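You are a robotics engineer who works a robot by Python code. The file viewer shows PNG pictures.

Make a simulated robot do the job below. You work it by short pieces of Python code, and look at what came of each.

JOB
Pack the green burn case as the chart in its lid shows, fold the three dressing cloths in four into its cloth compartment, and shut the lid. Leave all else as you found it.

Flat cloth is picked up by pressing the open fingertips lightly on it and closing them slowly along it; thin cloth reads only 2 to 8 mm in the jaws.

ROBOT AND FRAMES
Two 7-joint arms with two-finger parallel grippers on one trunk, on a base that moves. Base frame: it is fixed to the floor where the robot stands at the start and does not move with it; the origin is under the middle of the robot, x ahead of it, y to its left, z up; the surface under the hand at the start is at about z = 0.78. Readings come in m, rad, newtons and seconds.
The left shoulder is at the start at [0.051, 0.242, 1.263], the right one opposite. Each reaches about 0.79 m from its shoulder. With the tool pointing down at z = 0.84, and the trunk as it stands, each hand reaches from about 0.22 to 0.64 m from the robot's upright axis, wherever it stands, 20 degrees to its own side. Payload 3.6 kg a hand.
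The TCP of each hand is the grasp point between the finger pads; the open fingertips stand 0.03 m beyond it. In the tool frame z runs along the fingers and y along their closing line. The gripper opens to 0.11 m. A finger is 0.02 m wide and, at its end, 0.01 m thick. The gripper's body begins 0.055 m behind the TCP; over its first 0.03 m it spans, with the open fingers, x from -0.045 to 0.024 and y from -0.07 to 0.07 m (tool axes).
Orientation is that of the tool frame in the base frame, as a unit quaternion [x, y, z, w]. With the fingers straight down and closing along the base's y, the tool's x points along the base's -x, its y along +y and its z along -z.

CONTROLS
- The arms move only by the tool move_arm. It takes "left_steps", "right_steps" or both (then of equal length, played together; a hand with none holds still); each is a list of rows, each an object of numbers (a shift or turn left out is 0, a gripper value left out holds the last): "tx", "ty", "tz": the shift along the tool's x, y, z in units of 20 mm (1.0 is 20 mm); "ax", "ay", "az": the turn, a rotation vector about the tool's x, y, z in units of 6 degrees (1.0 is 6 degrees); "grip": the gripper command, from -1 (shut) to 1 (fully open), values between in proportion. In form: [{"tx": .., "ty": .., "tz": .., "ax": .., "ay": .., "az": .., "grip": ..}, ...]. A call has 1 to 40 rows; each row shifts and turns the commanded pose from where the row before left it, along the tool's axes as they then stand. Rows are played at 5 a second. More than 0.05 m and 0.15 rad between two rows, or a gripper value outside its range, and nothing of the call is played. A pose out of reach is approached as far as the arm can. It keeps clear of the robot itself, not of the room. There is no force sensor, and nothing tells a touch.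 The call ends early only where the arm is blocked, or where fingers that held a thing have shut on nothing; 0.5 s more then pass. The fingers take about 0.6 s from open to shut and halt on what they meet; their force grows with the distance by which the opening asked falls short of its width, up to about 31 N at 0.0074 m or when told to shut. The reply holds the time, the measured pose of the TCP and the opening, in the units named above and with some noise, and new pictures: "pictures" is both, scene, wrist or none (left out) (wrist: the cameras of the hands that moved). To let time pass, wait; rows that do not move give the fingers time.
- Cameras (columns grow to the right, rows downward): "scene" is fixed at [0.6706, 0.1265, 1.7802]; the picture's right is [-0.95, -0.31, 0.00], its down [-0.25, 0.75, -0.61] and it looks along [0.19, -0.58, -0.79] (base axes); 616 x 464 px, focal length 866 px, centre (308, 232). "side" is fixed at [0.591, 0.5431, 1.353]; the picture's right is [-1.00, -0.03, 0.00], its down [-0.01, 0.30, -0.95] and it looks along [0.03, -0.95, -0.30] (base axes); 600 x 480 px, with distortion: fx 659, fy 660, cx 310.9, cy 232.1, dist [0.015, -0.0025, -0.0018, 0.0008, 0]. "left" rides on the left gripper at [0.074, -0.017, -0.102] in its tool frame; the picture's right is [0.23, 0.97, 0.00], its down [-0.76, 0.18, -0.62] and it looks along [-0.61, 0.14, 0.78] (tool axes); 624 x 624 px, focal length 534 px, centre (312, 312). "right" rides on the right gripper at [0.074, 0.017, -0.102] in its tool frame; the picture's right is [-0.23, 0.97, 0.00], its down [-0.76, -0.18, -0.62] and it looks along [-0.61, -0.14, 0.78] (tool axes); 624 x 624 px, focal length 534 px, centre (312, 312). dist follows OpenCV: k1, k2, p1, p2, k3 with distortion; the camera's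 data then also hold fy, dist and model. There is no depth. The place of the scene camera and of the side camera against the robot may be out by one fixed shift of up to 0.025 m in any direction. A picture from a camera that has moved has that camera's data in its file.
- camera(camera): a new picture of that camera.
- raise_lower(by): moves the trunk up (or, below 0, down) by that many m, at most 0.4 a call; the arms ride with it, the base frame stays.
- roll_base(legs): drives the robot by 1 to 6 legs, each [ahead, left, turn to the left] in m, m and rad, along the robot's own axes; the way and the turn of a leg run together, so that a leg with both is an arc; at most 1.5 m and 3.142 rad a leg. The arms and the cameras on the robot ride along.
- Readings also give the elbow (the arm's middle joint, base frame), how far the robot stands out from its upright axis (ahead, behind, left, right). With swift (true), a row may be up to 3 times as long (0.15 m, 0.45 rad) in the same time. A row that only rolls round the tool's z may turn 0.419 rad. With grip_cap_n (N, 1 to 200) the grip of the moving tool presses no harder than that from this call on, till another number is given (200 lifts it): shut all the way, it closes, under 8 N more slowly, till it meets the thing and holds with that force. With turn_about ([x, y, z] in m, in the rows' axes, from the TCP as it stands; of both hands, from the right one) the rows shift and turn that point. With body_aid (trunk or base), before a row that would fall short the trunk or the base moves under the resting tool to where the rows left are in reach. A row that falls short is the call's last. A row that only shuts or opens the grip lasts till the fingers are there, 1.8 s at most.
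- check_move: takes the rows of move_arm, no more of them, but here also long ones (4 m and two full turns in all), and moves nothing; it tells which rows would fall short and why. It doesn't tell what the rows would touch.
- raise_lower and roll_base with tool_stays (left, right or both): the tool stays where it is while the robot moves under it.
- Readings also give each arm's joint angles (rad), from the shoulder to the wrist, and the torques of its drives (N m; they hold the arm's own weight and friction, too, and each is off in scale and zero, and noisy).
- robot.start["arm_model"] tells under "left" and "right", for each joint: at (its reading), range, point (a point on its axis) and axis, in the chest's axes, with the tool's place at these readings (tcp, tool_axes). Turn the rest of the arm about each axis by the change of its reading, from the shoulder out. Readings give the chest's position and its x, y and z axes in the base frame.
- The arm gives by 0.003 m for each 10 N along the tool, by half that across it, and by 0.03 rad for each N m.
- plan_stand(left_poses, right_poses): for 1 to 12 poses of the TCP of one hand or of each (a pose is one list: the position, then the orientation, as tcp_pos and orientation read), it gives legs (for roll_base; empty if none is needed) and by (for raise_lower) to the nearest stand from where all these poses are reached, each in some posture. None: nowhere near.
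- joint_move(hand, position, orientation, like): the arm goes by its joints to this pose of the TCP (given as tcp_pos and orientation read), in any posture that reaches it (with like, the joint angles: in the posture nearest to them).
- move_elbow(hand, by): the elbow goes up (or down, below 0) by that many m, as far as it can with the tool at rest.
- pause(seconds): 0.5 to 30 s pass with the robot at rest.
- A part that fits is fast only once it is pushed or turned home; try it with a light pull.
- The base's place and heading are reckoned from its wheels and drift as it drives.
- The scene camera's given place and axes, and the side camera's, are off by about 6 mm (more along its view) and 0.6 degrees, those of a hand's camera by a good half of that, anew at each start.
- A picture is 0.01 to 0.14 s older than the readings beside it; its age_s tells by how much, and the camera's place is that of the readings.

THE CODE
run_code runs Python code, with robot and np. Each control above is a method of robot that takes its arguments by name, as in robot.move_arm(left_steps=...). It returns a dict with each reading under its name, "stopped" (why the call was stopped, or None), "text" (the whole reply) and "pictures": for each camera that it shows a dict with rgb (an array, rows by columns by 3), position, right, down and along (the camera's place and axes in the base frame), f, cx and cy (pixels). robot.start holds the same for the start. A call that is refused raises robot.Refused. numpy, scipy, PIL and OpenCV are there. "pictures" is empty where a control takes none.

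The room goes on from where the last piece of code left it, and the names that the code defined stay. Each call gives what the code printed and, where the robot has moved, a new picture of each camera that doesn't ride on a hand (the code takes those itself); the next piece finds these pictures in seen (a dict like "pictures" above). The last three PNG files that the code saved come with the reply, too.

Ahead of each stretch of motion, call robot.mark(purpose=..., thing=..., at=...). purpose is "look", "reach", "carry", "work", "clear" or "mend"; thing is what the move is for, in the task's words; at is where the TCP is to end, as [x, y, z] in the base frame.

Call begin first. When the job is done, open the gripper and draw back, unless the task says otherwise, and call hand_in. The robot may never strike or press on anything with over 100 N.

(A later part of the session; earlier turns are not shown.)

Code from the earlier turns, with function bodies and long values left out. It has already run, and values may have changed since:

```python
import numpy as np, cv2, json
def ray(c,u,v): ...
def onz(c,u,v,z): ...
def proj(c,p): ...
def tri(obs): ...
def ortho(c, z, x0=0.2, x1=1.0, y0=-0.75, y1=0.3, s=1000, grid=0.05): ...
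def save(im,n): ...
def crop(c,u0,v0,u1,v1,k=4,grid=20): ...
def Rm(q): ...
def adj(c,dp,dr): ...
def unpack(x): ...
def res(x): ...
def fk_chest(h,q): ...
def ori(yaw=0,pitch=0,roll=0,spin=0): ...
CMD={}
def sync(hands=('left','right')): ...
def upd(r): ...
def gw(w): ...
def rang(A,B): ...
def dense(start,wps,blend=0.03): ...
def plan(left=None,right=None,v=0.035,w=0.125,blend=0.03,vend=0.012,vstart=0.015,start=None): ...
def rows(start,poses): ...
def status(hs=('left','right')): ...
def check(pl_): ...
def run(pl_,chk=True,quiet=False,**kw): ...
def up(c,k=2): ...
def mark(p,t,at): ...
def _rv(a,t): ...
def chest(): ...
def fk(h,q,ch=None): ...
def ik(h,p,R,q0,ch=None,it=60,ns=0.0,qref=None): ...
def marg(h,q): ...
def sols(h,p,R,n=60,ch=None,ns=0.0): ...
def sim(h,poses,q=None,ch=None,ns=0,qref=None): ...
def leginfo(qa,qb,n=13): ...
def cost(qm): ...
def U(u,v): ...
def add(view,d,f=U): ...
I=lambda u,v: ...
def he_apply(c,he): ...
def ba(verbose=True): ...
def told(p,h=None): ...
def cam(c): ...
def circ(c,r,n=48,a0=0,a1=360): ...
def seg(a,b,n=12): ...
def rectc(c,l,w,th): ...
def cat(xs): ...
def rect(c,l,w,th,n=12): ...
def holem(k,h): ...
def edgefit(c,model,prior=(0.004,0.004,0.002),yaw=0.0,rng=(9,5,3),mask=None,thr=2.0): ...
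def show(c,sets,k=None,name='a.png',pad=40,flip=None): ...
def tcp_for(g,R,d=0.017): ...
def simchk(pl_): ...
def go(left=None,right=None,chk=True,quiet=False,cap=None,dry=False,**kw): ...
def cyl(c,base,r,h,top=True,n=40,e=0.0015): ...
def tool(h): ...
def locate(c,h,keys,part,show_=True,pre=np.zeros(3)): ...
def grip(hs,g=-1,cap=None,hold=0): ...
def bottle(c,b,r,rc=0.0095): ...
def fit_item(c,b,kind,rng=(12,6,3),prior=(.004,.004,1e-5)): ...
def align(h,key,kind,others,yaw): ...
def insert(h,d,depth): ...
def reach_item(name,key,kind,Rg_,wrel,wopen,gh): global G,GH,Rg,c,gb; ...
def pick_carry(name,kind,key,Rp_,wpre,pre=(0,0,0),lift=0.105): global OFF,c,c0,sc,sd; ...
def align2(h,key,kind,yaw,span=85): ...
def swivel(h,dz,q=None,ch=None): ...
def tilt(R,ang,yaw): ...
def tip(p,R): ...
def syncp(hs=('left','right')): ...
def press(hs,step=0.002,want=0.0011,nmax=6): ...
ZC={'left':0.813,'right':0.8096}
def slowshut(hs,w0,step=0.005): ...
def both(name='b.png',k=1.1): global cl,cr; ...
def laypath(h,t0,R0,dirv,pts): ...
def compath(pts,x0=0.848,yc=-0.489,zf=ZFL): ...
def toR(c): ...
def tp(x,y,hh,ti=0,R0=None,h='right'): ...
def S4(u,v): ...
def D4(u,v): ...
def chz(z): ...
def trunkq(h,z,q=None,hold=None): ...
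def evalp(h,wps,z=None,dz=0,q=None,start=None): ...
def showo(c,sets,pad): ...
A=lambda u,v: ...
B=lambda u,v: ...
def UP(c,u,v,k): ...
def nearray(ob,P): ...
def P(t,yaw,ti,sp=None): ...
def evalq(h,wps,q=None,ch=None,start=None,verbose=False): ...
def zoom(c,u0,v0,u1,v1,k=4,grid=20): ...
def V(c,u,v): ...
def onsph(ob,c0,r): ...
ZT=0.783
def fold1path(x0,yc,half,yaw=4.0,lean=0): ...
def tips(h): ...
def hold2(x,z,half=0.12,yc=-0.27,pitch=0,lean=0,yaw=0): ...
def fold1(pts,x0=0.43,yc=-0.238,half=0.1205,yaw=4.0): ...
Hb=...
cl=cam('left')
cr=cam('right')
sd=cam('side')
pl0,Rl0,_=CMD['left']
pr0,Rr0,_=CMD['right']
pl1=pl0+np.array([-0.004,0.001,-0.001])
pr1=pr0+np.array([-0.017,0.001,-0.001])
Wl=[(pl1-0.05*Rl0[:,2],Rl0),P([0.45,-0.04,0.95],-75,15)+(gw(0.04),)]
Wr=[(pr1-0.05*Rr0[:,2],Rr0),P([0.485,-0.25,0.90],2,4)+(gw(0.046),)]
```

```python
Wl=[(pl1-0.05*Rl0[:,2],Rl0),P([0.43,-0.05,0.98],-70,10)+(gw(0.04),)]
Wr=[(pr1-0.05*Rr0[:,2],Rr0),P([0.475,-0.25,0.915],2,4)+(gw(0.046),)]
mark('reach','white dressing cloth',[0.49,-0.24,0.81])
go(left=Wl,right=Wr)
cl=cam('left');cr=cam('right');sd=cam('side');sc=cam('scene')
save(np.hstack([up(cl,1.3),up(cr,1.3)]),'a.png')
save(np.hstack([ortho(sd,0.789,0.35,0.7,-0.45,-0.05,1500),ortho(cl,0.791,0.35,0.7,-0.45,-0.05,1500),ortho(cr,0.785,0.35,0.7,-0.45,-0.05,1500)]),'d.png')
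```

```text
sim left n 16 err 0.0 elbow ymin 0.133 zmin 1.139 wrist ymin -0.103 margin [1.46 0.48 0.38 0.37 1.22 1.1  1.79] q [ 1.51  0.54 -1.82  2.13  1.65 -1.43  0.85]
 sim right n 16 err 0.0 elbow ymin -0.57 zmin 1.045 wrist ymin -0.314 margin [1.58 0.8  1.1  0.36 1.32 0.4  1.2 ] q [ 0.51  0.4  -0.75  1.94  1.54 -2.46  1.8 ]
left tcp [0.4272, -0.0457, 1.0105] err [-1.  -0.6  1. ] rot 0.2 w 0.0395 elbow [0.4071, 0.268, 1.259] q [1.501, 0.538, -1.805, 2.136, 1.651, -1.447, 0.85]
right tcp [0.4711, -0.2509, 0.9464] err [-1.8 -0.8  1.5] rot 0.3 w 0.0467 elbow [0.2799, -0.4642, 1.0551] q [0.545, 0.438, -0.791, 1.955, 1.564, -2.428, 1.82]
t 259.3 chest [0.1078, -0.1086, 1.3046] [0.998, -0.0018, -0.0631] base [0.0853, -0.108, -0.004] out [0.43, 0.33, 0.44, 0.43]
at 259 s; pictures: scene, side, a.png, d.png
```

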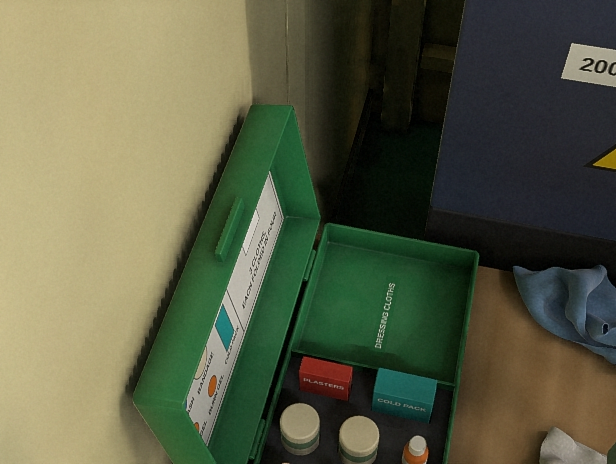

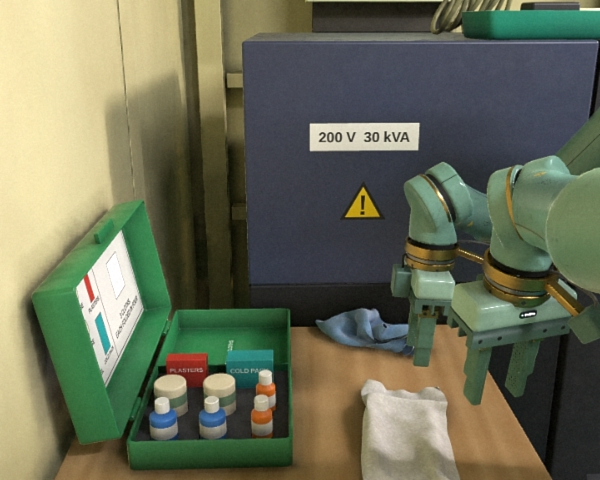

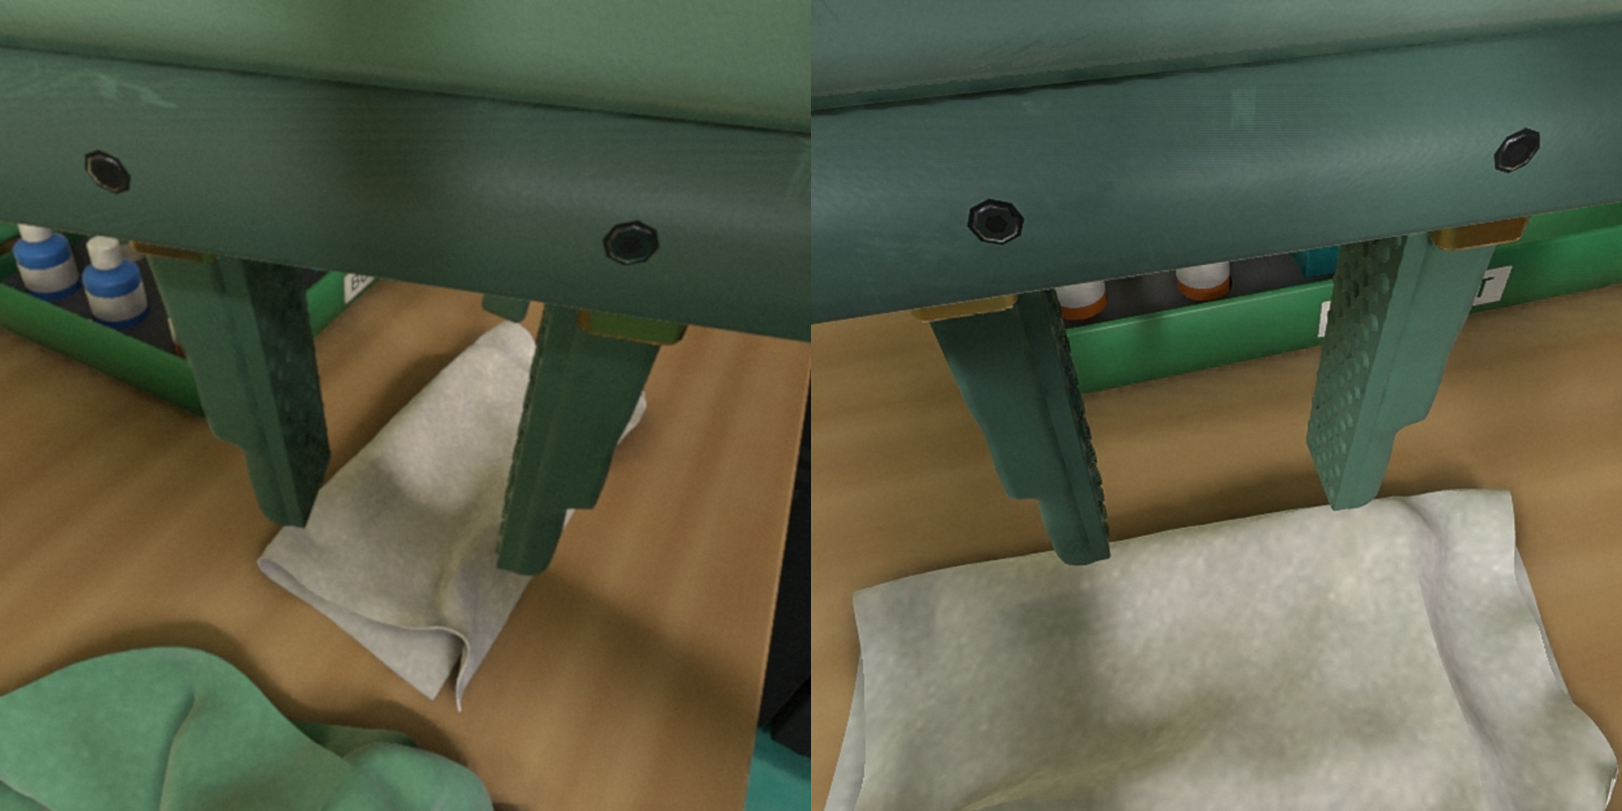

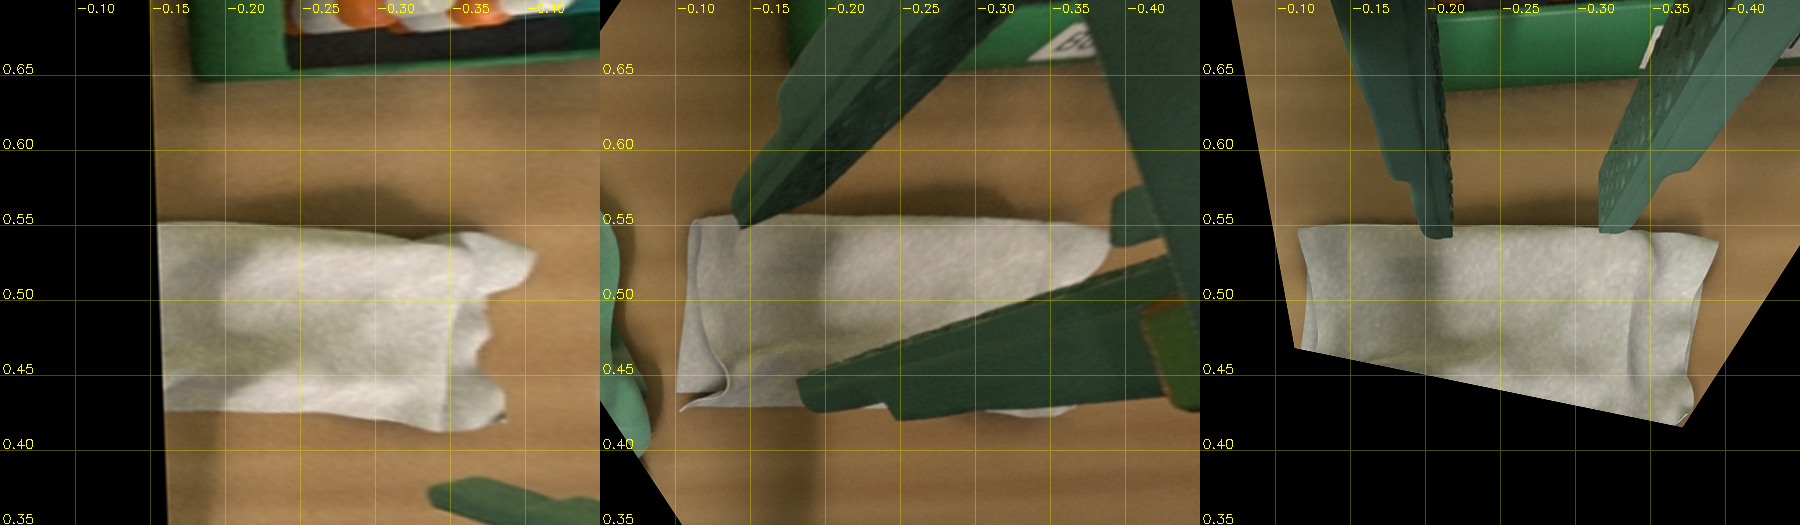

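```python
Rq=ori(-1);tq=np.array([0.4905,-0.2425,0.8105])
mark('reach','white dressing cloth',tq)
go(right=[(tq+[0,0,0.03],Rq),(tq,Rq)],v=0.03,vend=0.006)
press(['right'],want=0.0024)
cr=cam('right');cl=cam('left');a=np.hstack([zoom(cl,150,200,624,624,1.7,0),zoom(cr,50,200,574,624,1.7,0)])
slowshut(['right'],0.046,step=0.004)
cr=cam('right');cl=cam('left');save(np.vstack([a,np.hstack([zoom(cl,150,200,624,624,1.7,0),zoom(cr,50,200,574,624,1.7,0)])]),'a.png')
sd=cam('side');save(crop(sd,340,340,500,480,k=5),'c.png')
```

```text
sim right n 6 err 0.0 elbow ymin -0.455 zmin 1.03 wrist ymin -0.249 margin [1.61 0.69 1.77 0.62 1.39 0.49 1.27] q [ 0.46  0.29 -0.79  1.46  1.08 -1.89  1.33]
right tcp [0.4883, -0.2425, 0.8115] err [-2.2  0.   1. ] rot 0.5 w 0.0467 elbow [0.2629, -0.4201, 1.03] q [0.461, 0.293, -0.806, 1.475, 1.094, -1.909, 1.354]
t 260.8 chest [0.1079, -0.1083, 1.3045] [0.998, -0.0018, -0.0633] base [0.0853, -0.108, -0.004] out [0.46, 0.33, 0.44, 0.39]
  z {'right': (0.8115, np.float64(1.0), 11.0)}
  z {'right': (0.8111, np.float64(1.6), 12.18)}
  z {'right': (0.8102, np.float64(1.7), 12.25)}
  z {'right': (0.8097, np.float64(2.2), 11.12)}
  z {'right': (0.8096, np.float64(3.1), 11.25)}
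shut [0.0019] None 266.5
at 267 s; pictures: scene, side, a.png, c.png
```

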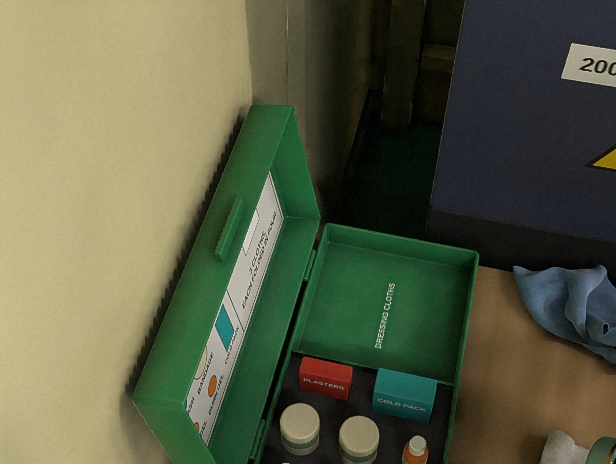

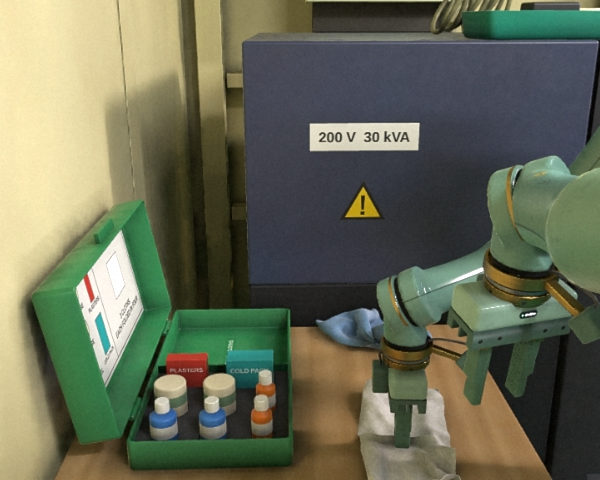

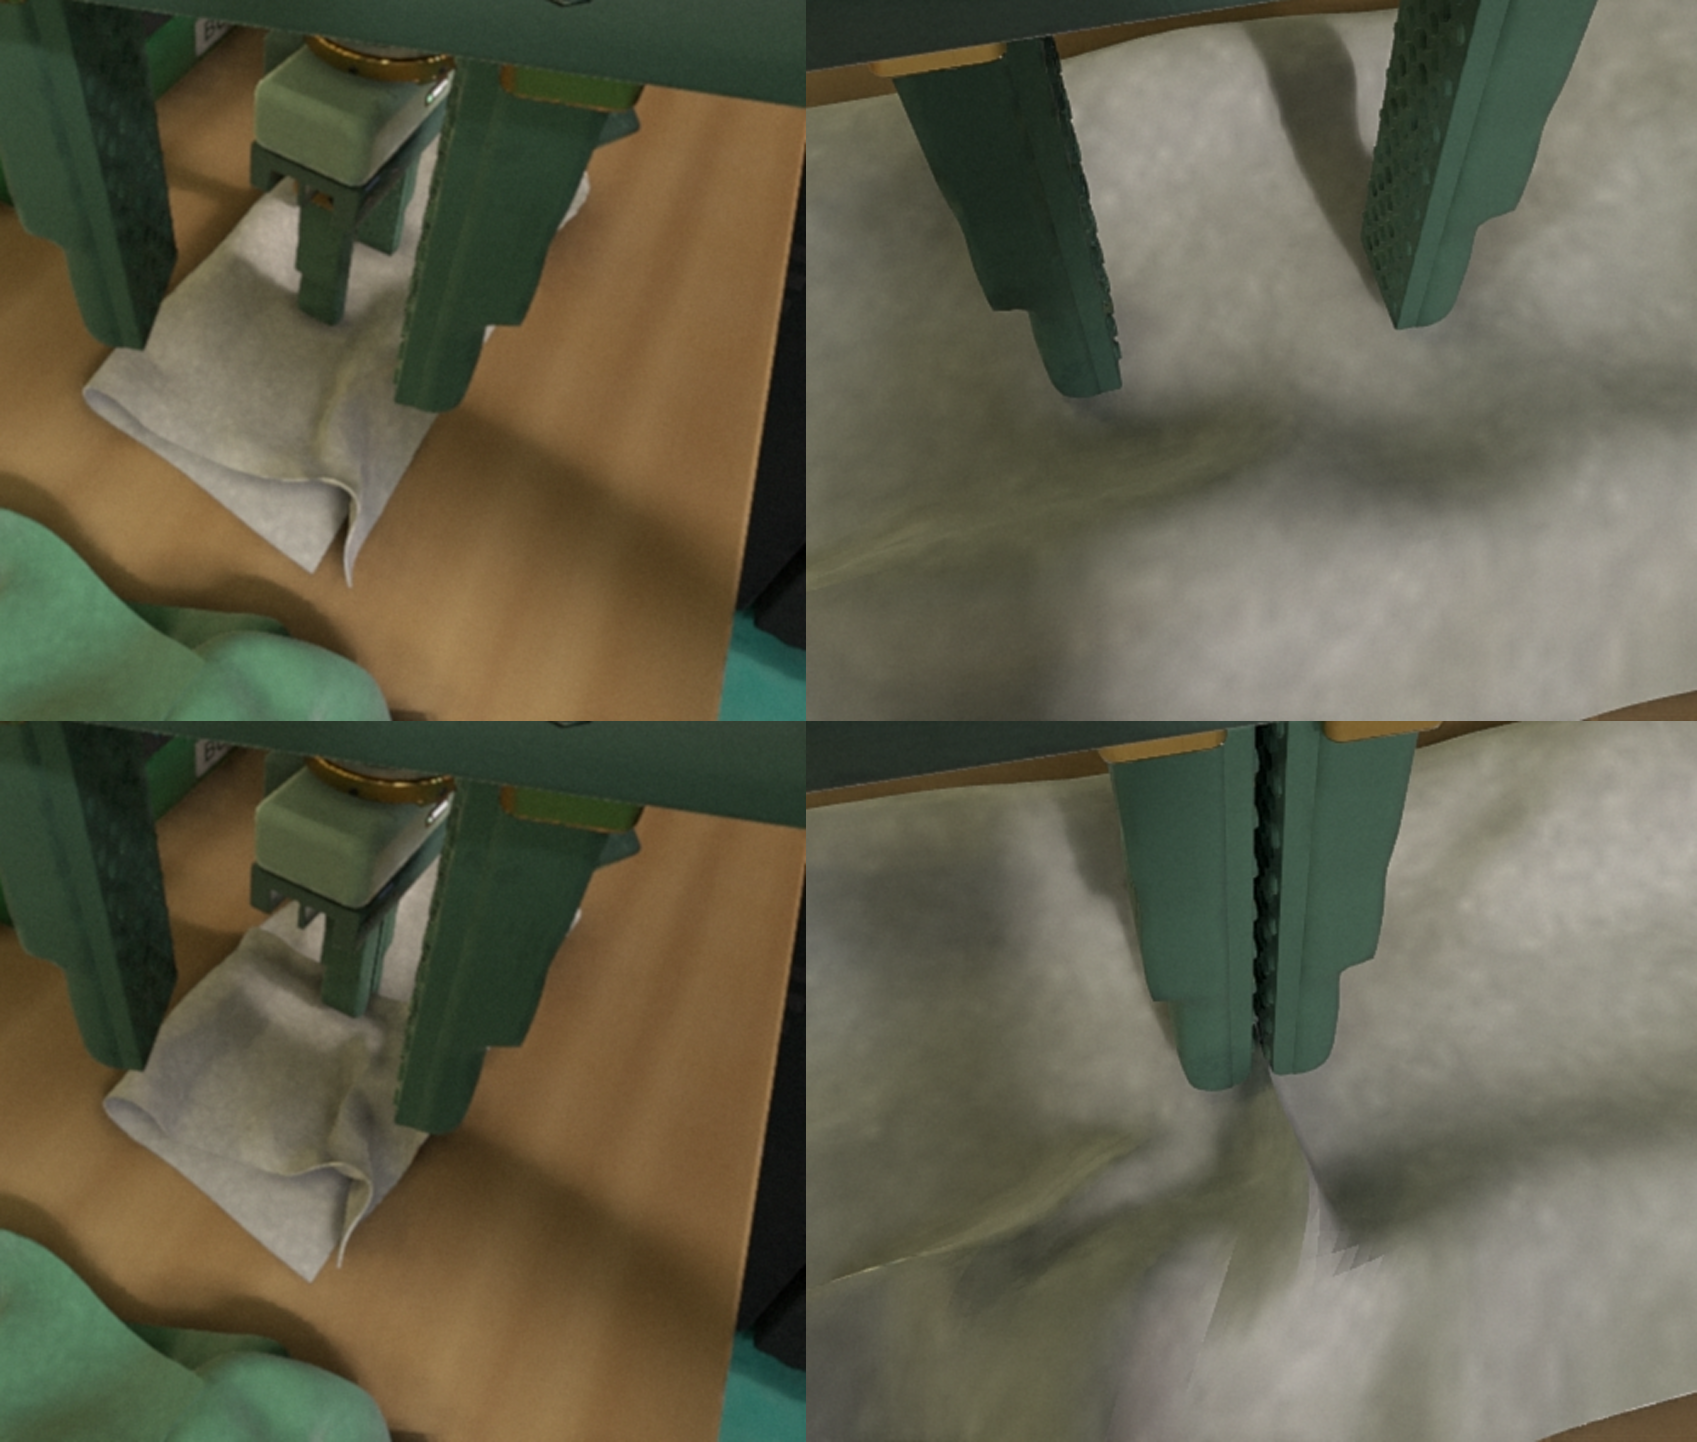

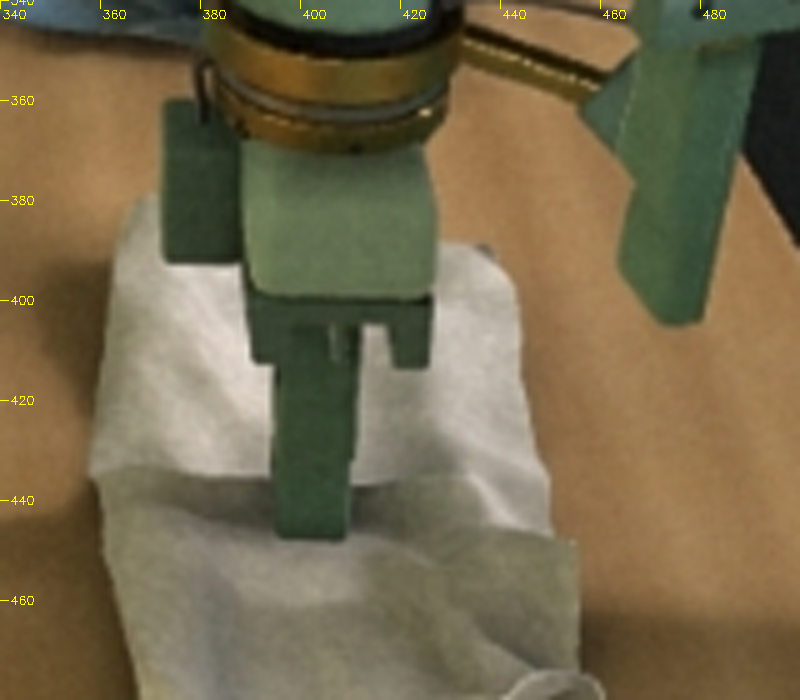

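```python
mark('work','white dressing cloth',tq+[0,0,0.16])
go(right=[(tq+[0,0,0.055],Rq)],v=0.02)
cr=cam('right');cl=cam('left');save(np.hstack([zoom(cl,150,200,624,624,1.8,0),zoom(cr,50,200,574,624,1.8,0)]),'a.png')
sd=cam('side');save(crop(sd,340,340,500,480,k=5),'c.png')
```

```text
sim right n 4 err 0.0002 elbow ymin -0.428 zmin 1.032 wrist ymin -0.243 margin [1.62 0.7  1.77 0.88 1.6  0.72 1.49] q [ 0.48  0.32 -0.76  1.63  1.26 -2.14  1.51]
right tcp [0.489, -0.2426, 0.8674] err [-1.5 -0.1  1.9] rot 0.3 w 0.0019 elbow [0.269, -0.4289, 1.036] q [0.483, 0.319, -0.761, 1.646, 1.272, -2.161, 1.524]
t 267.7 chest [0.1077, -0.1084, 1.3045] [0.998, -0.0018, -0.0632] base [0.0853, -0.108, -0.004] out [0.46, 0.33, 0.44, 0.39]
at 268 s; pictures: scene, side, a.png, c.png
```

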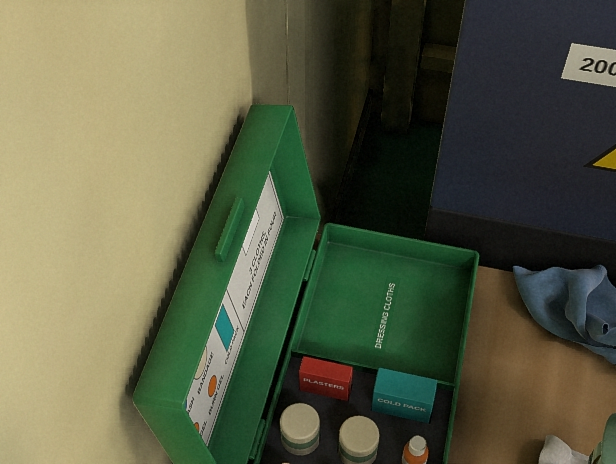

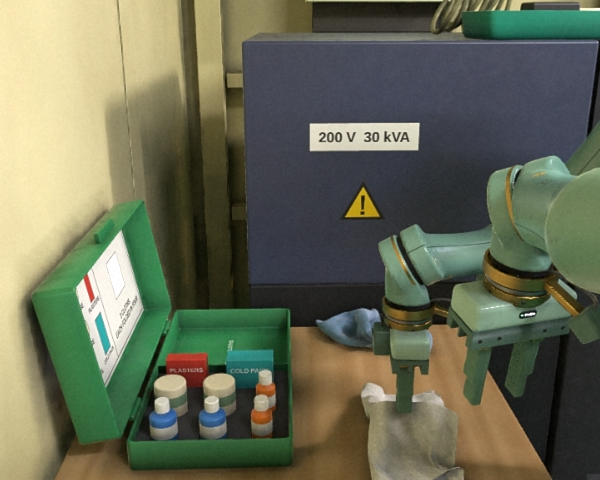

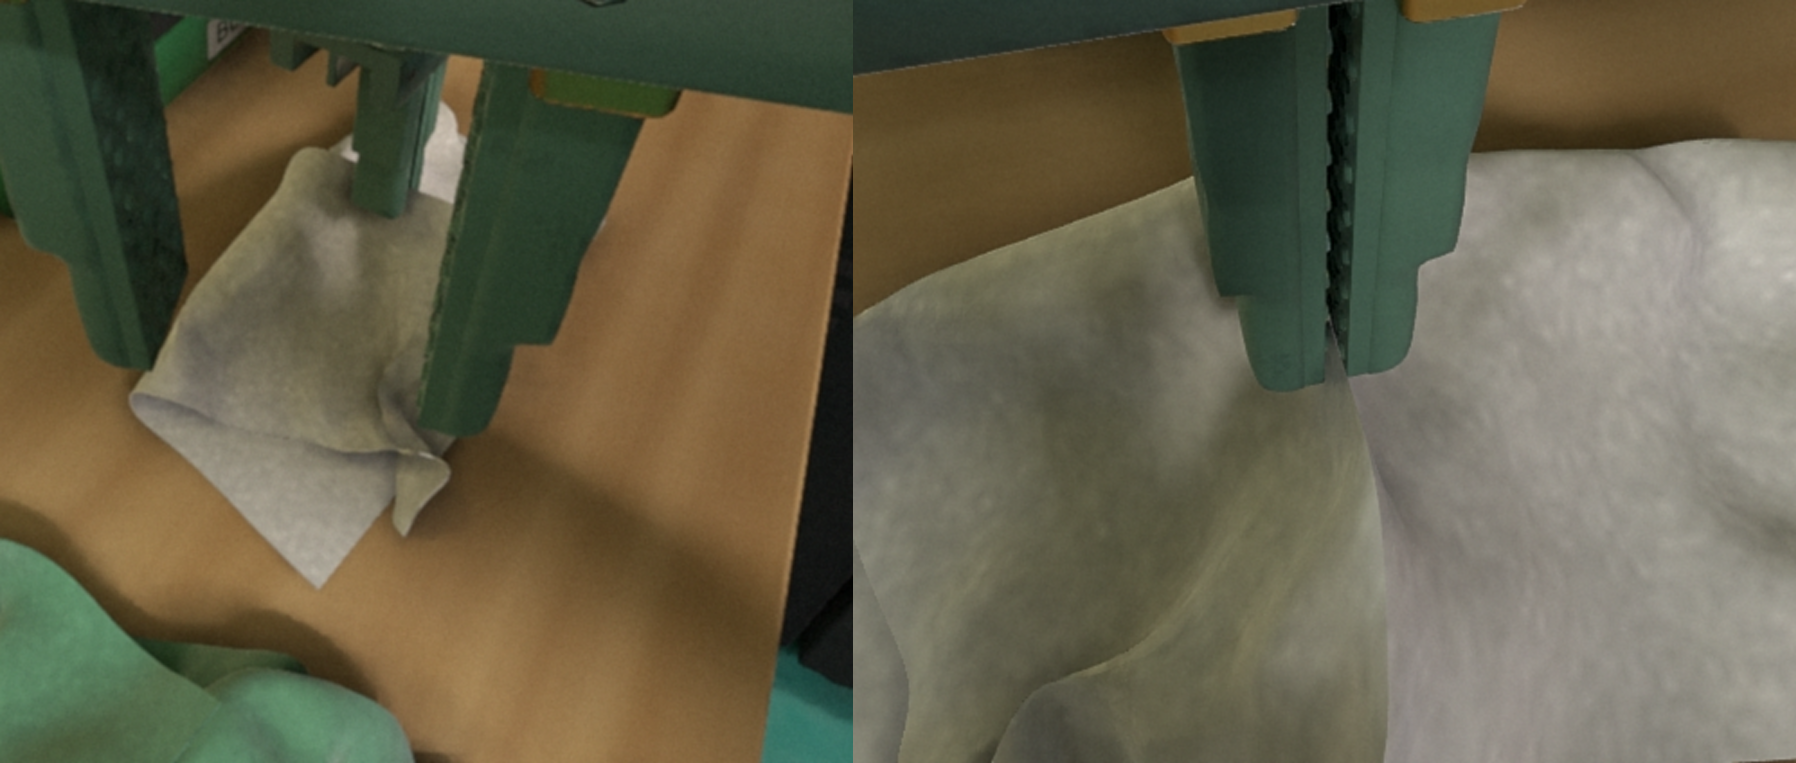

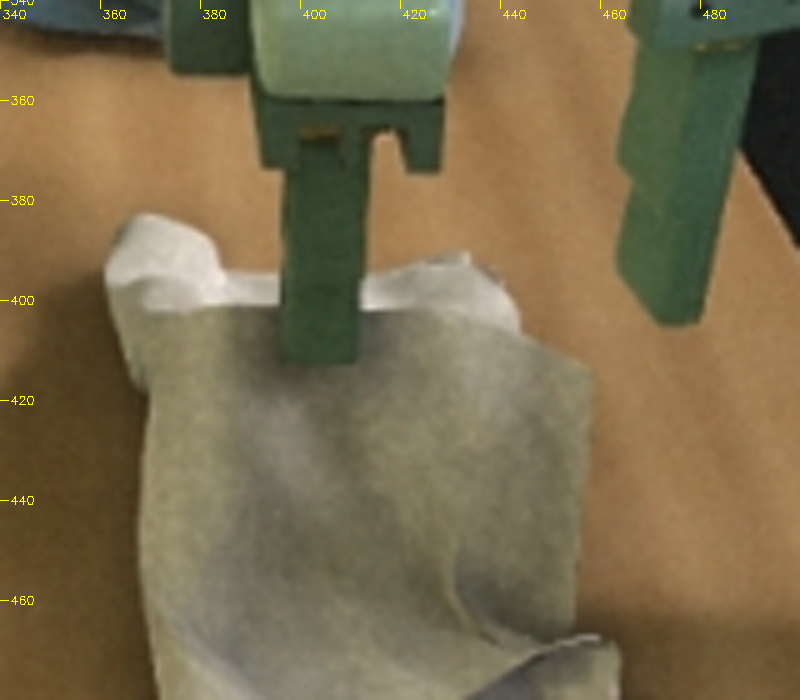

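```python
mark('mend','white dressing cloth',tq)
go(right=[(tq+[0,0,-0.0025],Rq)],v=0.02,vend=0.006)
ws=list(np.arange(0.012,0.056,0.006))
r=upd(robot.move_arm(right_steps=[dict(grip=gw(w)) for w in ws]));CMD['right'][2]=gw(ws[-1])
go(right=[(tq+[0,0,0.04],Rq)],v=0.03)
cr=cam('right');cl=cam('left');save(np.hstack([zoom(cl,150,200,624,624,1.8,0),zoom(cr,50,200,574,624,1.8,0)]),'a.png')
sd=cam('side');save(crop(sd,340,340,500,480,k=5),'c.png')
```

```text
sim right n 4 err 0.0 elbow ymin -0.426 zmin 1.03 wrist ymin -0.242 margin [1.61 0.69 1.77 0.92 1.65 0.78 1.54] q [ 0.46  0.29 -0.8   1.45  1.08 -1.88  1.32]
right tcp [0.4883, -0.2434, 0.8103] err [-2.2 -0.9  2.3] rot 0.3 w 0.0019 elbow [0.2621, -0.4211, 1.03] q [0.457, 0.293, -0.799, 1.471, 1.093, -1.901, 1.339]
t 269.1 chest [0.1077, -0.1084, 1.3045] [0.998, -0.0018, -0.0631] base [0.0853, -0.108, -0.004] out [0.46, 0.33, 0.44, 0.39]
 sim right n 3 err 0.0002 elbow ymin -0.426 zmin 1.031 wrist ymin -0.242 margin [1.61 0.7  1.77 0.92 1.66 0.79 1.55] q [ 0.47  0.31 -0.77  1.59  1.2  -2.07  1.45]
right tcp [0.4887, -0.2438, 0.8521] err [-1.8 -1.3  1.6] rot 0.4 w 0.0543 elbow [0.2659, -0.4269, 1.033] q [0.471, 0.312, -0.766, 1.606, 1.216, -2.096, 1.47]
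t 272.2 chest [0.1078, -0.1084, 1.3045] [0.998, -0.0018, -0.0632] base [0.0853, -0.108, -0.004] out [0.46, 0.33, 0.44, 0.39]
at 272 s; pictures: scene, side, a.png, c.png
```

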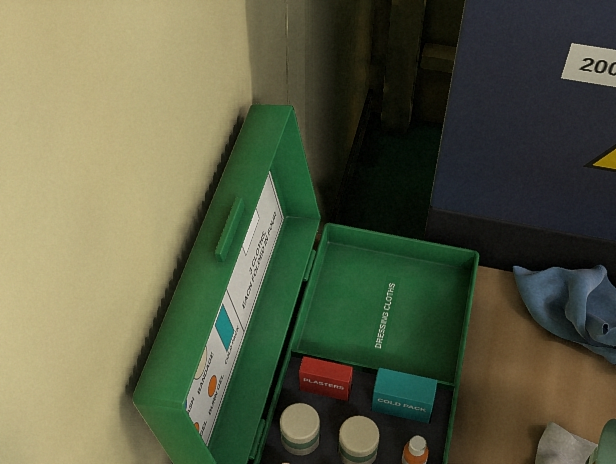

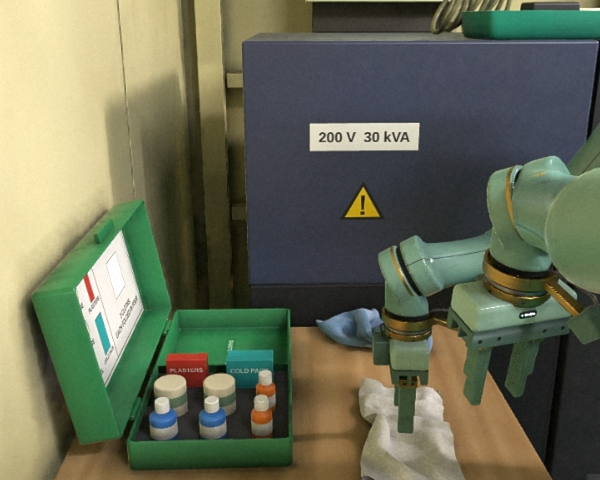

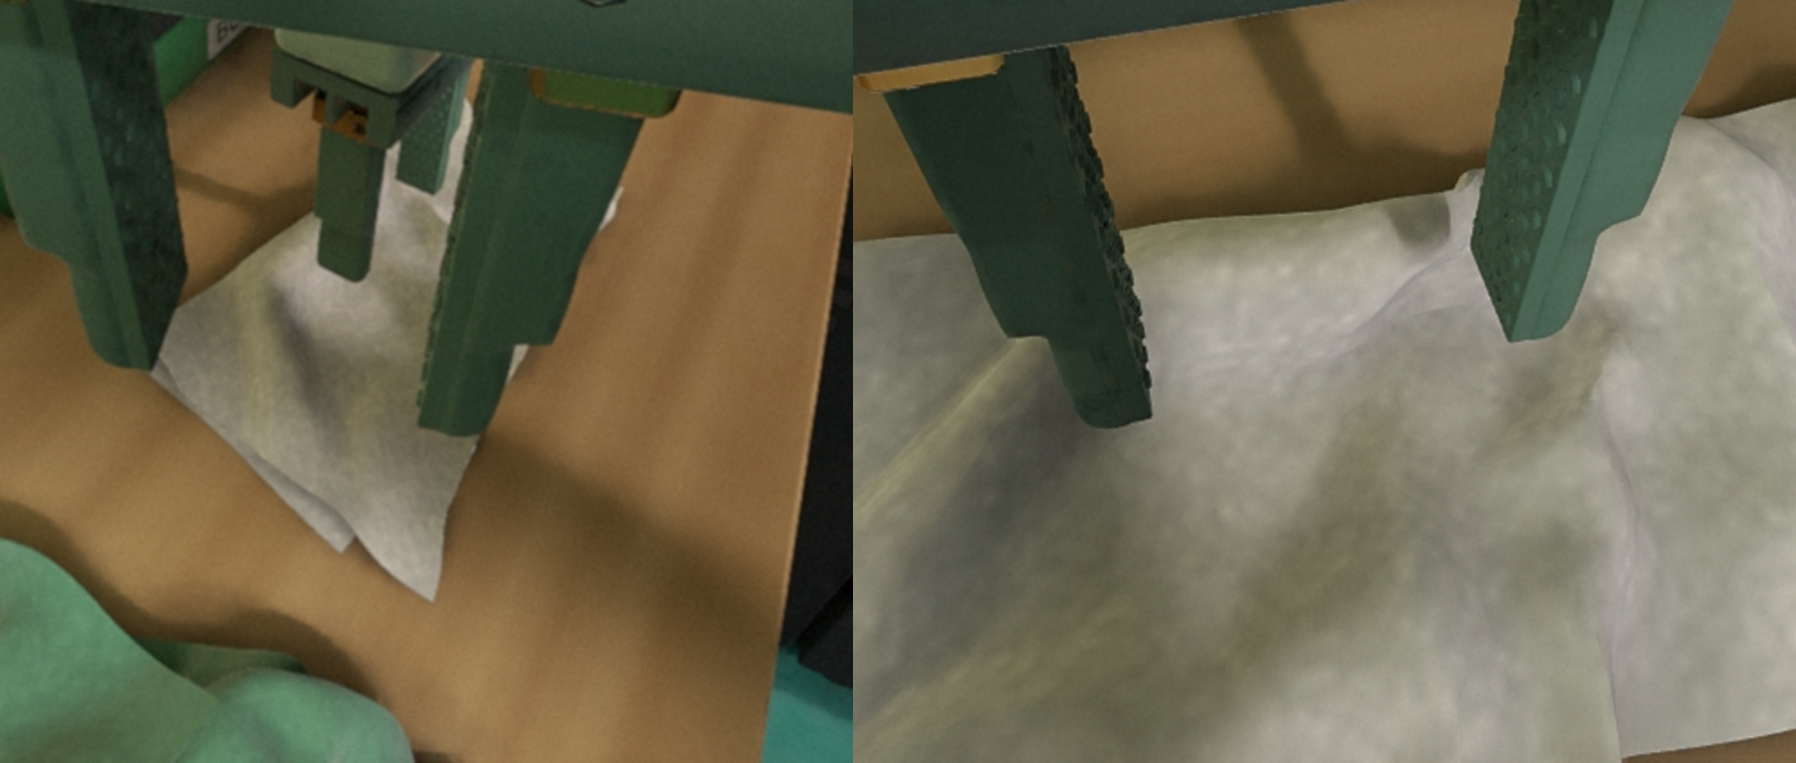

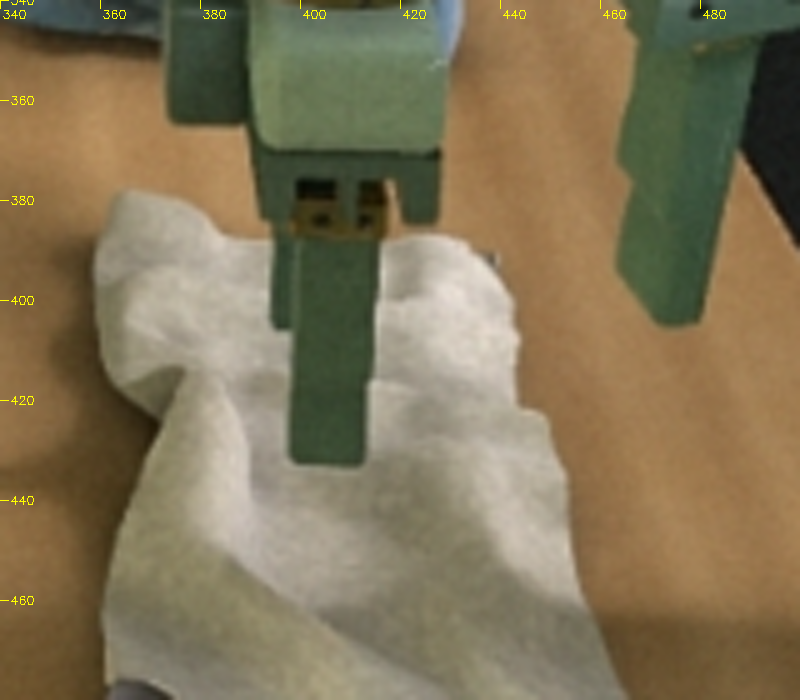

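```python
save(np.hstack([ortho(sd,0.791,0.35,0.65,-0.45,-0.05,1500),ortho(cl,0.791,0.35,0.65,-0.45,-0.05,1500),ortho(cr,0.787,0.35,0.65,-0.45,-0.05,1500)]),'d.png')
save(up(cr,1.8),'e.png')
def L18(u,v): return V(cl,150+u/1.8,200+v/1.8)
print('lower',onz(*L18(341,551),0.786).round(3),'top',onz(*L18(433,601),0.787).round(3),'fold end',onz(*L18(152,370),0.79).round(3))
```

```text
lower [ 0.447 -0.122  0.786] top [ 0.412 -0.124  0.787] fold end [ 0.548 -0.145  0.79 ]
at 272 s; pictures: d.png, e.png
```

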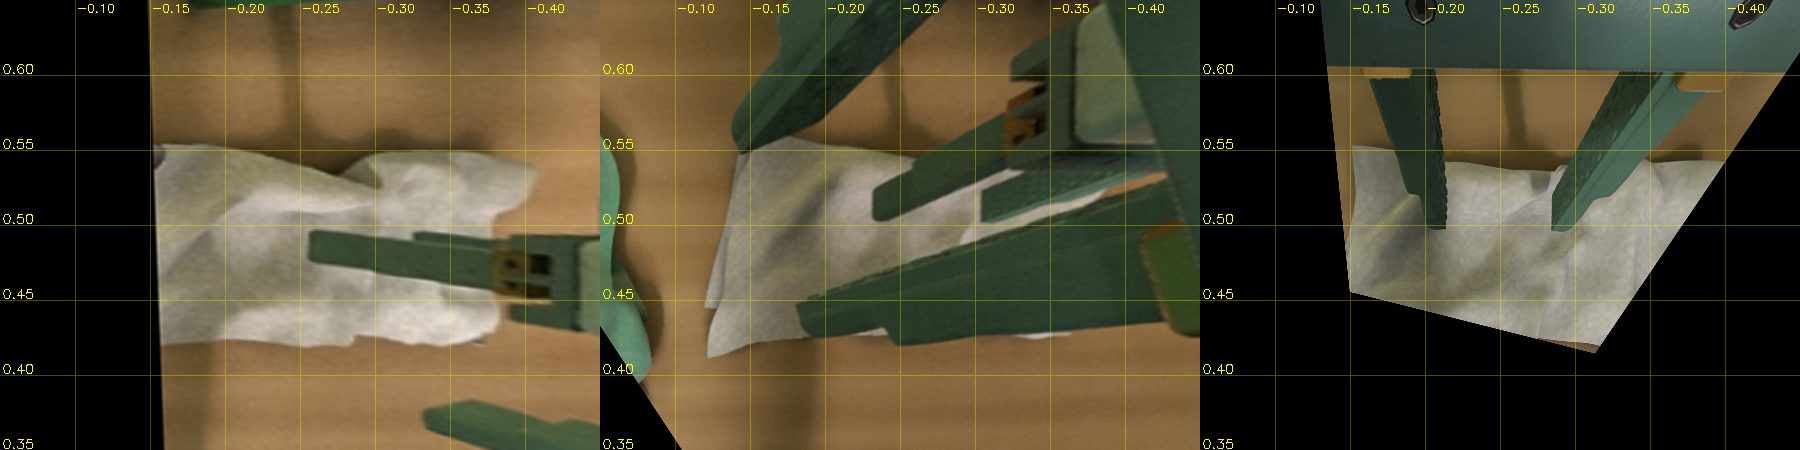

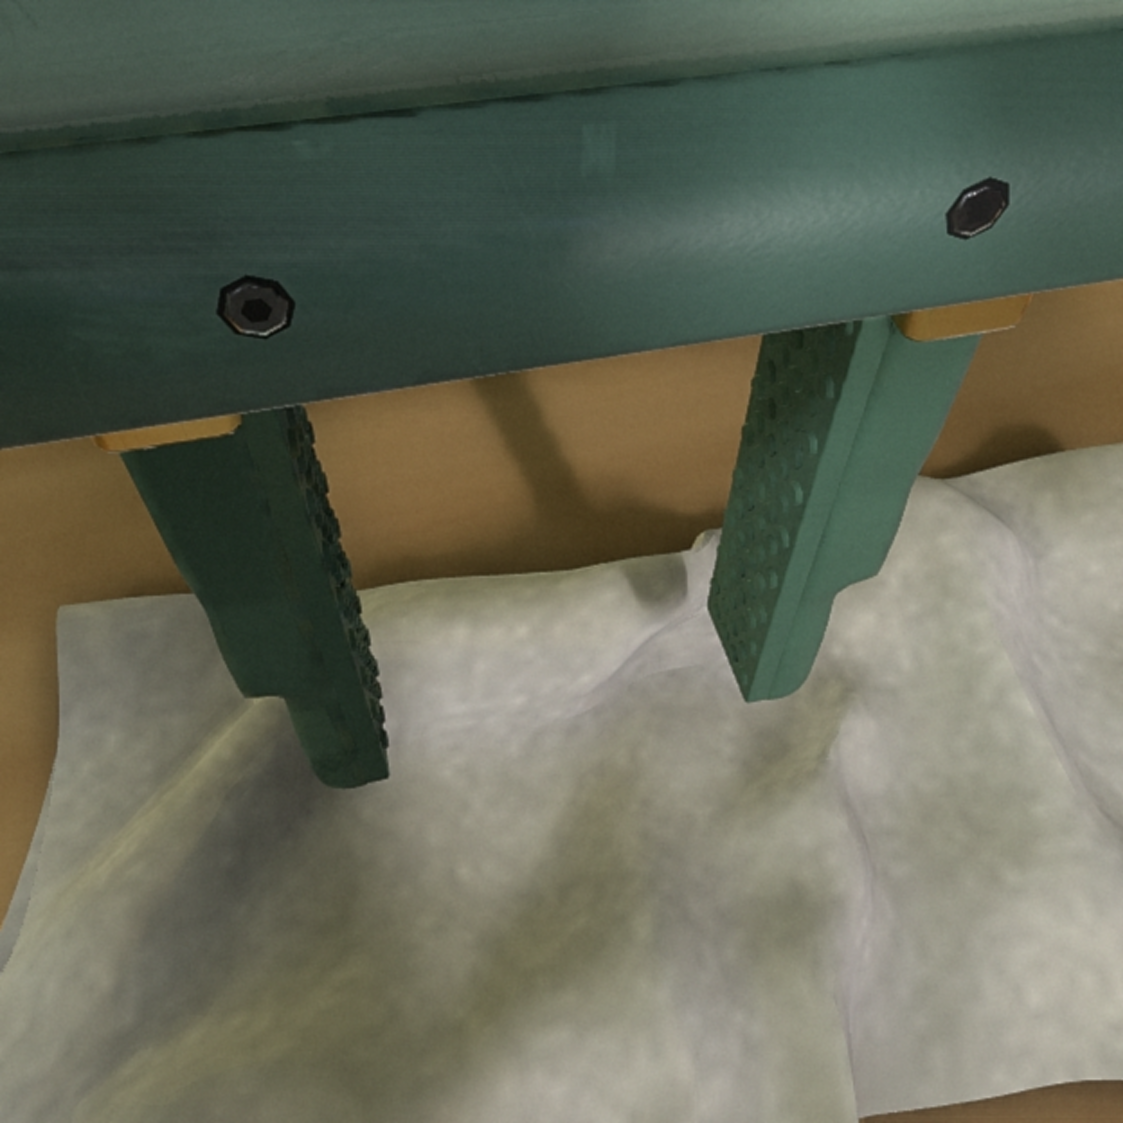

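```python
def pair(xn,xf,y,h,pn=25,pf=-5,roll=0,yn=None):
    o={}
    for hd,x,pt,yy in(('left',xn,pn,y if yn is None else yn),('right',xf,pf,y)):
        R=tilt(tilt(ori(0),pt,0),roll,-90);t=np.array([x,yy,ZC[hd]-0.03+h]);o[hd]=(tip(t,R),R)
    return o
def chk2(Hs,st=None):
    pl_=plan([H['left'] for H in Hs],[H['right'] for H in Hs]);return check(pl_)
for pn,pf in ((35,0),(30,0),(25,-5),(20,-10),(20,0)):
    Hs=[pair(0.42,0.53,-0.17,0.13,pn,pf)]
    print(pn,pf,chk2(Hs))
```

```text
35 0 every row is in reach
30 0 every row is in reach
25 -5 every row is in reach
20 -10 every row is in reach
20 0 every row is in reach
at 272 s; pictures: scene, side
```

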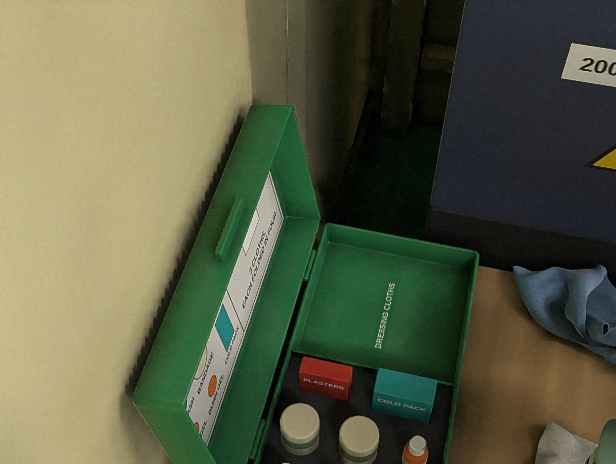

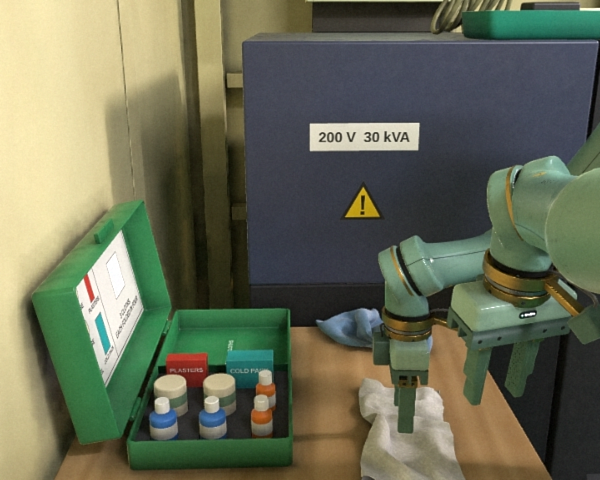

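```python
for xn,pn,pf in ((0.42,10,0),(0.42,0,0),(0.45,0,0),(0.48,0,0),(0.52,0,0)):
    Hs=[pair(xn,0.53,-0.17,0.13,pn,pf)]
    print(xn,pn,pf,chk2(Hs))
```

```text
0.42 10 0 every row is in reach
0.42 0 0 every row is in reach
0.45 0 0 left hand would fall short: row 11 (row 11: the arm would meet the other arm; short by 0.011 m and 0.105 rad; the last pose is in reach with the trunk moved by -0.1 m; with body_aid the robot looks for a place from which the rows are in reach)
right hand would fall short: row 11 (row 11: the arm would meet the other arm; short by 0.01 m and 0.0 rad; another posture of the arm reaches the last pose; with body_aid the robot looks for a place from which the rows are in reach)
0.48 0 0 left hand would fall short: row 9, 10 (row 9: the arm would meet the other arm; short by 0.014 m and 0.122 rad; the last pose is in reach with the trunk moved by -0.15 m; with body_aid the robot looks for a place from which the rows are in reach)
right hand would fall short: row 9 (row 9: the arm would meet the other arm; short by 0.01 m and 0.0 rad; another posture of the arm reaches the last pose; with body_aid the robot looks for a place from which the rows are in reach)
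0.52 0 0 left hand would fall short: row 8, 9 (row 8: the arm would meet the other arm; short by 0.012 m and 0.087 rad; the last pose is in reach with the trunk moved by -0.1 m; with body_aid the robot looks for a place from which the rows are in reach)
right hand would fall short: row 8 (row 8: the arm would meet the other arm; short by 0.01 m and 0.0 rad; another posture of the arm reaches the last pose; with body_aid the robot looks for a place from which the rows are in reach)
at 272 s; pictures: scene, side
```

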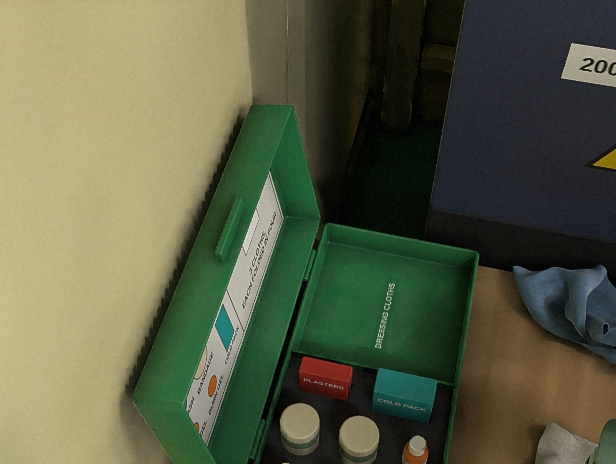

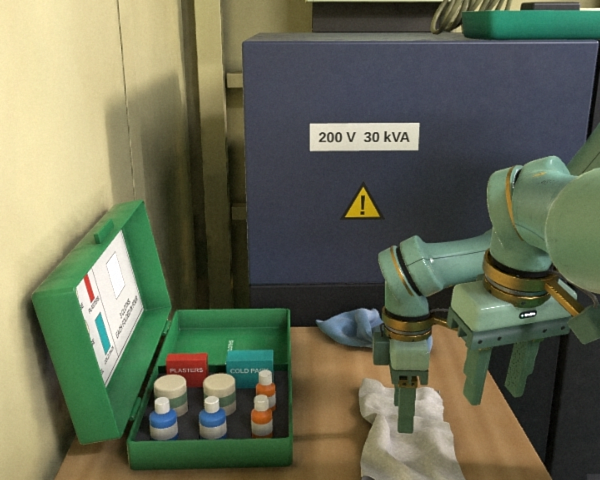

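```python
def pair(xn,xf,y,h,pn=12,pf=0,roll=0,yn=None,yaw=0):
    o={}
    for hd,x,pt,yy,sp in(('left',xn,pn,y if yn is None else yn,0),('right',xf,pf,y,179.5)):
        R=tilt(tilt(ori(sp+yaw),pt,0),roll,-90);t=np.array([x,yy,ZC[hd]-0.03+h]);o[hd]=(tip(t,R),R)
    return o
F2=[pair(0.437,0.538,-0.372,0.05,14),pair(0.437,0.538,-0.372,0.0,14),pair(0.437,0.538,-0.33,0.09,16,2,5),pair(0.44,0.541,-0.25,0.13,18,4,14),pair(0.443,0.544,-0.19,0.07,20,6,26),pair(0.443,0.544,-0.14,0.017,20,6,33)]
stroke=[P([0.512,-0.17,0.80],0,0),P([0.512,-0.17,0.78],0,0),P([0.542,-0.158,0.78],0,0),P([0.545,-0.17,0.84],0,0)]
for z in (1.17,1.14,1.12):
    print(z);ch=chz(z)
    for h in('left','right'):
        q=trunkq(h,z);print('   start',q.round(2),fk(h,q,ch)[2][3].round(3))
        pre=[P([0.52,-0.3,0.86],90,0)] if h=='right' else [P([0.42,-0.2,0.93],-30,10)]
        for n in (2,6): evalq(h,pre+[H[h] for H in F2[:n]],q,ch)
```

```text
1.17
   start [ 1.93  0.56 -1.64  2.32  2.09 -1.59  1.02] [0.44  0.273 1.219]
left err 0.1634 elbow min [ 0.386 -0.011  0.999] end [ 0.386 -0.011  0.999] wrist ymin -0.298 marg [1.   0.02 0.67 0.21 0.81 0.9  0.7 ] q [ 1.09 -0.38 -1.58  0.96  1.3  -1.91  2.2 ]
left err 0.1584 elbow min [ 0.361 -0.011  0.959] end [0.361 0.262 0.959] wrist ymin -0.3 marg [1.   0.02 0.68 0.21 0.8  0.74 0.39] q [ 0.91  0.52 -1.51  2.21  0.77 -1.37  2.18]
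   start [ 0.79  0.48 -0.88  2.04  1.94 -2.63  2.2 ] [ 0.346 -0.475  0.946]
right err 0.0002 elbow min [ 0.279 -0.504  0.889] end [ 0.279 -0.437  0.889] wrist ymin -0.372 marg [1.62 0.7  1.72 0.48 0.69 0.02 0.93] q [ 0.47  0.3  -0.19  1.83  1.66 -2.84 -1.57]
right err 0.0002 elbow min [ 0.293 -0.513  0.912] end [ 0.426 -0.293  1.007] wrist ymin -0.372 marg [1.64 0.31 1.08 0.48 0.56 0.02 0.93] q [ 1.18 -0.09 -1.47  1.25  2.01 -2.84 -0.63]
1.14
   start [ 2.04  0.56 -1.59  2.34  2.21 -1.61  1.04] [0.445 0.273 1.211]
left err 0.1557 elbow min [ 0.408 -0.011  0.985] end [ 0.408 -0.011  0.985] wrist ymin -0.299 marg [0.86 0.02 0.7  0.19 0.69 0.85 0.61] q [ 1.19 -0.38 -1.58  1.05  1.42 -2.    2.31]
left err 0.1524 elbow min [ 0.385 -0.011  0.94 ] end [0.385 0.26  0.94 ] wrist ymin -0.3 marg [0.86 0.02 0.7  0.19 0.69 0.74 0.3 ] q [ 1.01  0.51 -1.51  2.3   0.84 -1.49  2.27]
   start [ 0.94  0.53 -0.95  2.11  2.09 -2.64  2.34] [ 0.376 -0.489  0.942]
right err 0.0002 elbow min [ 0.299 -0.529  0.886] end [ 0.299 -0.489  0.886] wrist ymin -0.372 marg [1.72 0.89 1.65 0.41 0.53 0.02 0.78] q [ 0.56  0.49 -0.35  1.93  1.93 -2.84 -1.33]
right err 0.0002 elbow min [ 0.314 -0.53   0.909] end [ 0.456 -0.301  1.011] wrist ymin -0.372 marg [1.49 0.33 0.99 0.41 0.44 0.02 0.79] q [ 1.35 -0.07 -1.58  1.36  2.24 -2.84 -0.49]
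1.12
   start [ 2.11  0.56 -1.56  2.34  2.29 -1.63  1.06] [0.448 0.273 1.205]
left err 0.153 elbow min [ 0.424 -0.011  0.978] end [ 0.424 -0.011  0.978] wrist ymin -0.299 marg [0.77 0.02 0.72 0.19 0.61 0.81 0.55] q [ 1.27 -0.38 -1.58  1.11  1.51 -2.05  2.38]
left err 0.1506 elbow min [ 0.403 -0.011  0.931] end [0.403 0.257 0.931] wrist ymin -0.3 marg [0.77 0.02 0.72 0.15 0.61 0.75 0.25] q [ 1.08  0.5  -1.53  2.36  0.9  -1.56  2.35]
   start [ 1.04  0.56 -1.    2.16  2.18 -2.63  2.42] [ 0.395 -0.496  0.94 ]
right err 0.0002 elbow min [ 0.313 -0.542  0.883] end [ 0.313 -0.513  0.883] wrist ymin -0.372 marg [1.79 0.96 1.6  0.36 0.44 0.02 0.71] q [ 0.64  0.58 -0.41  1.99  2.06 -2.84 -1.22]
right err 0.0002 elbow min [ 0.327 -0.542  0.906] end [ 0.473 -0.304  1.013] wrist ymin -0.372 marg [1.39 0.34 0.94 0.36 0.36 0.02 0.71] q [ 1.45 -0.06 -1.63  1.42  2.34 -2.82 -0.44]
at 272 s; pictures: none, as the robot has not moved
```

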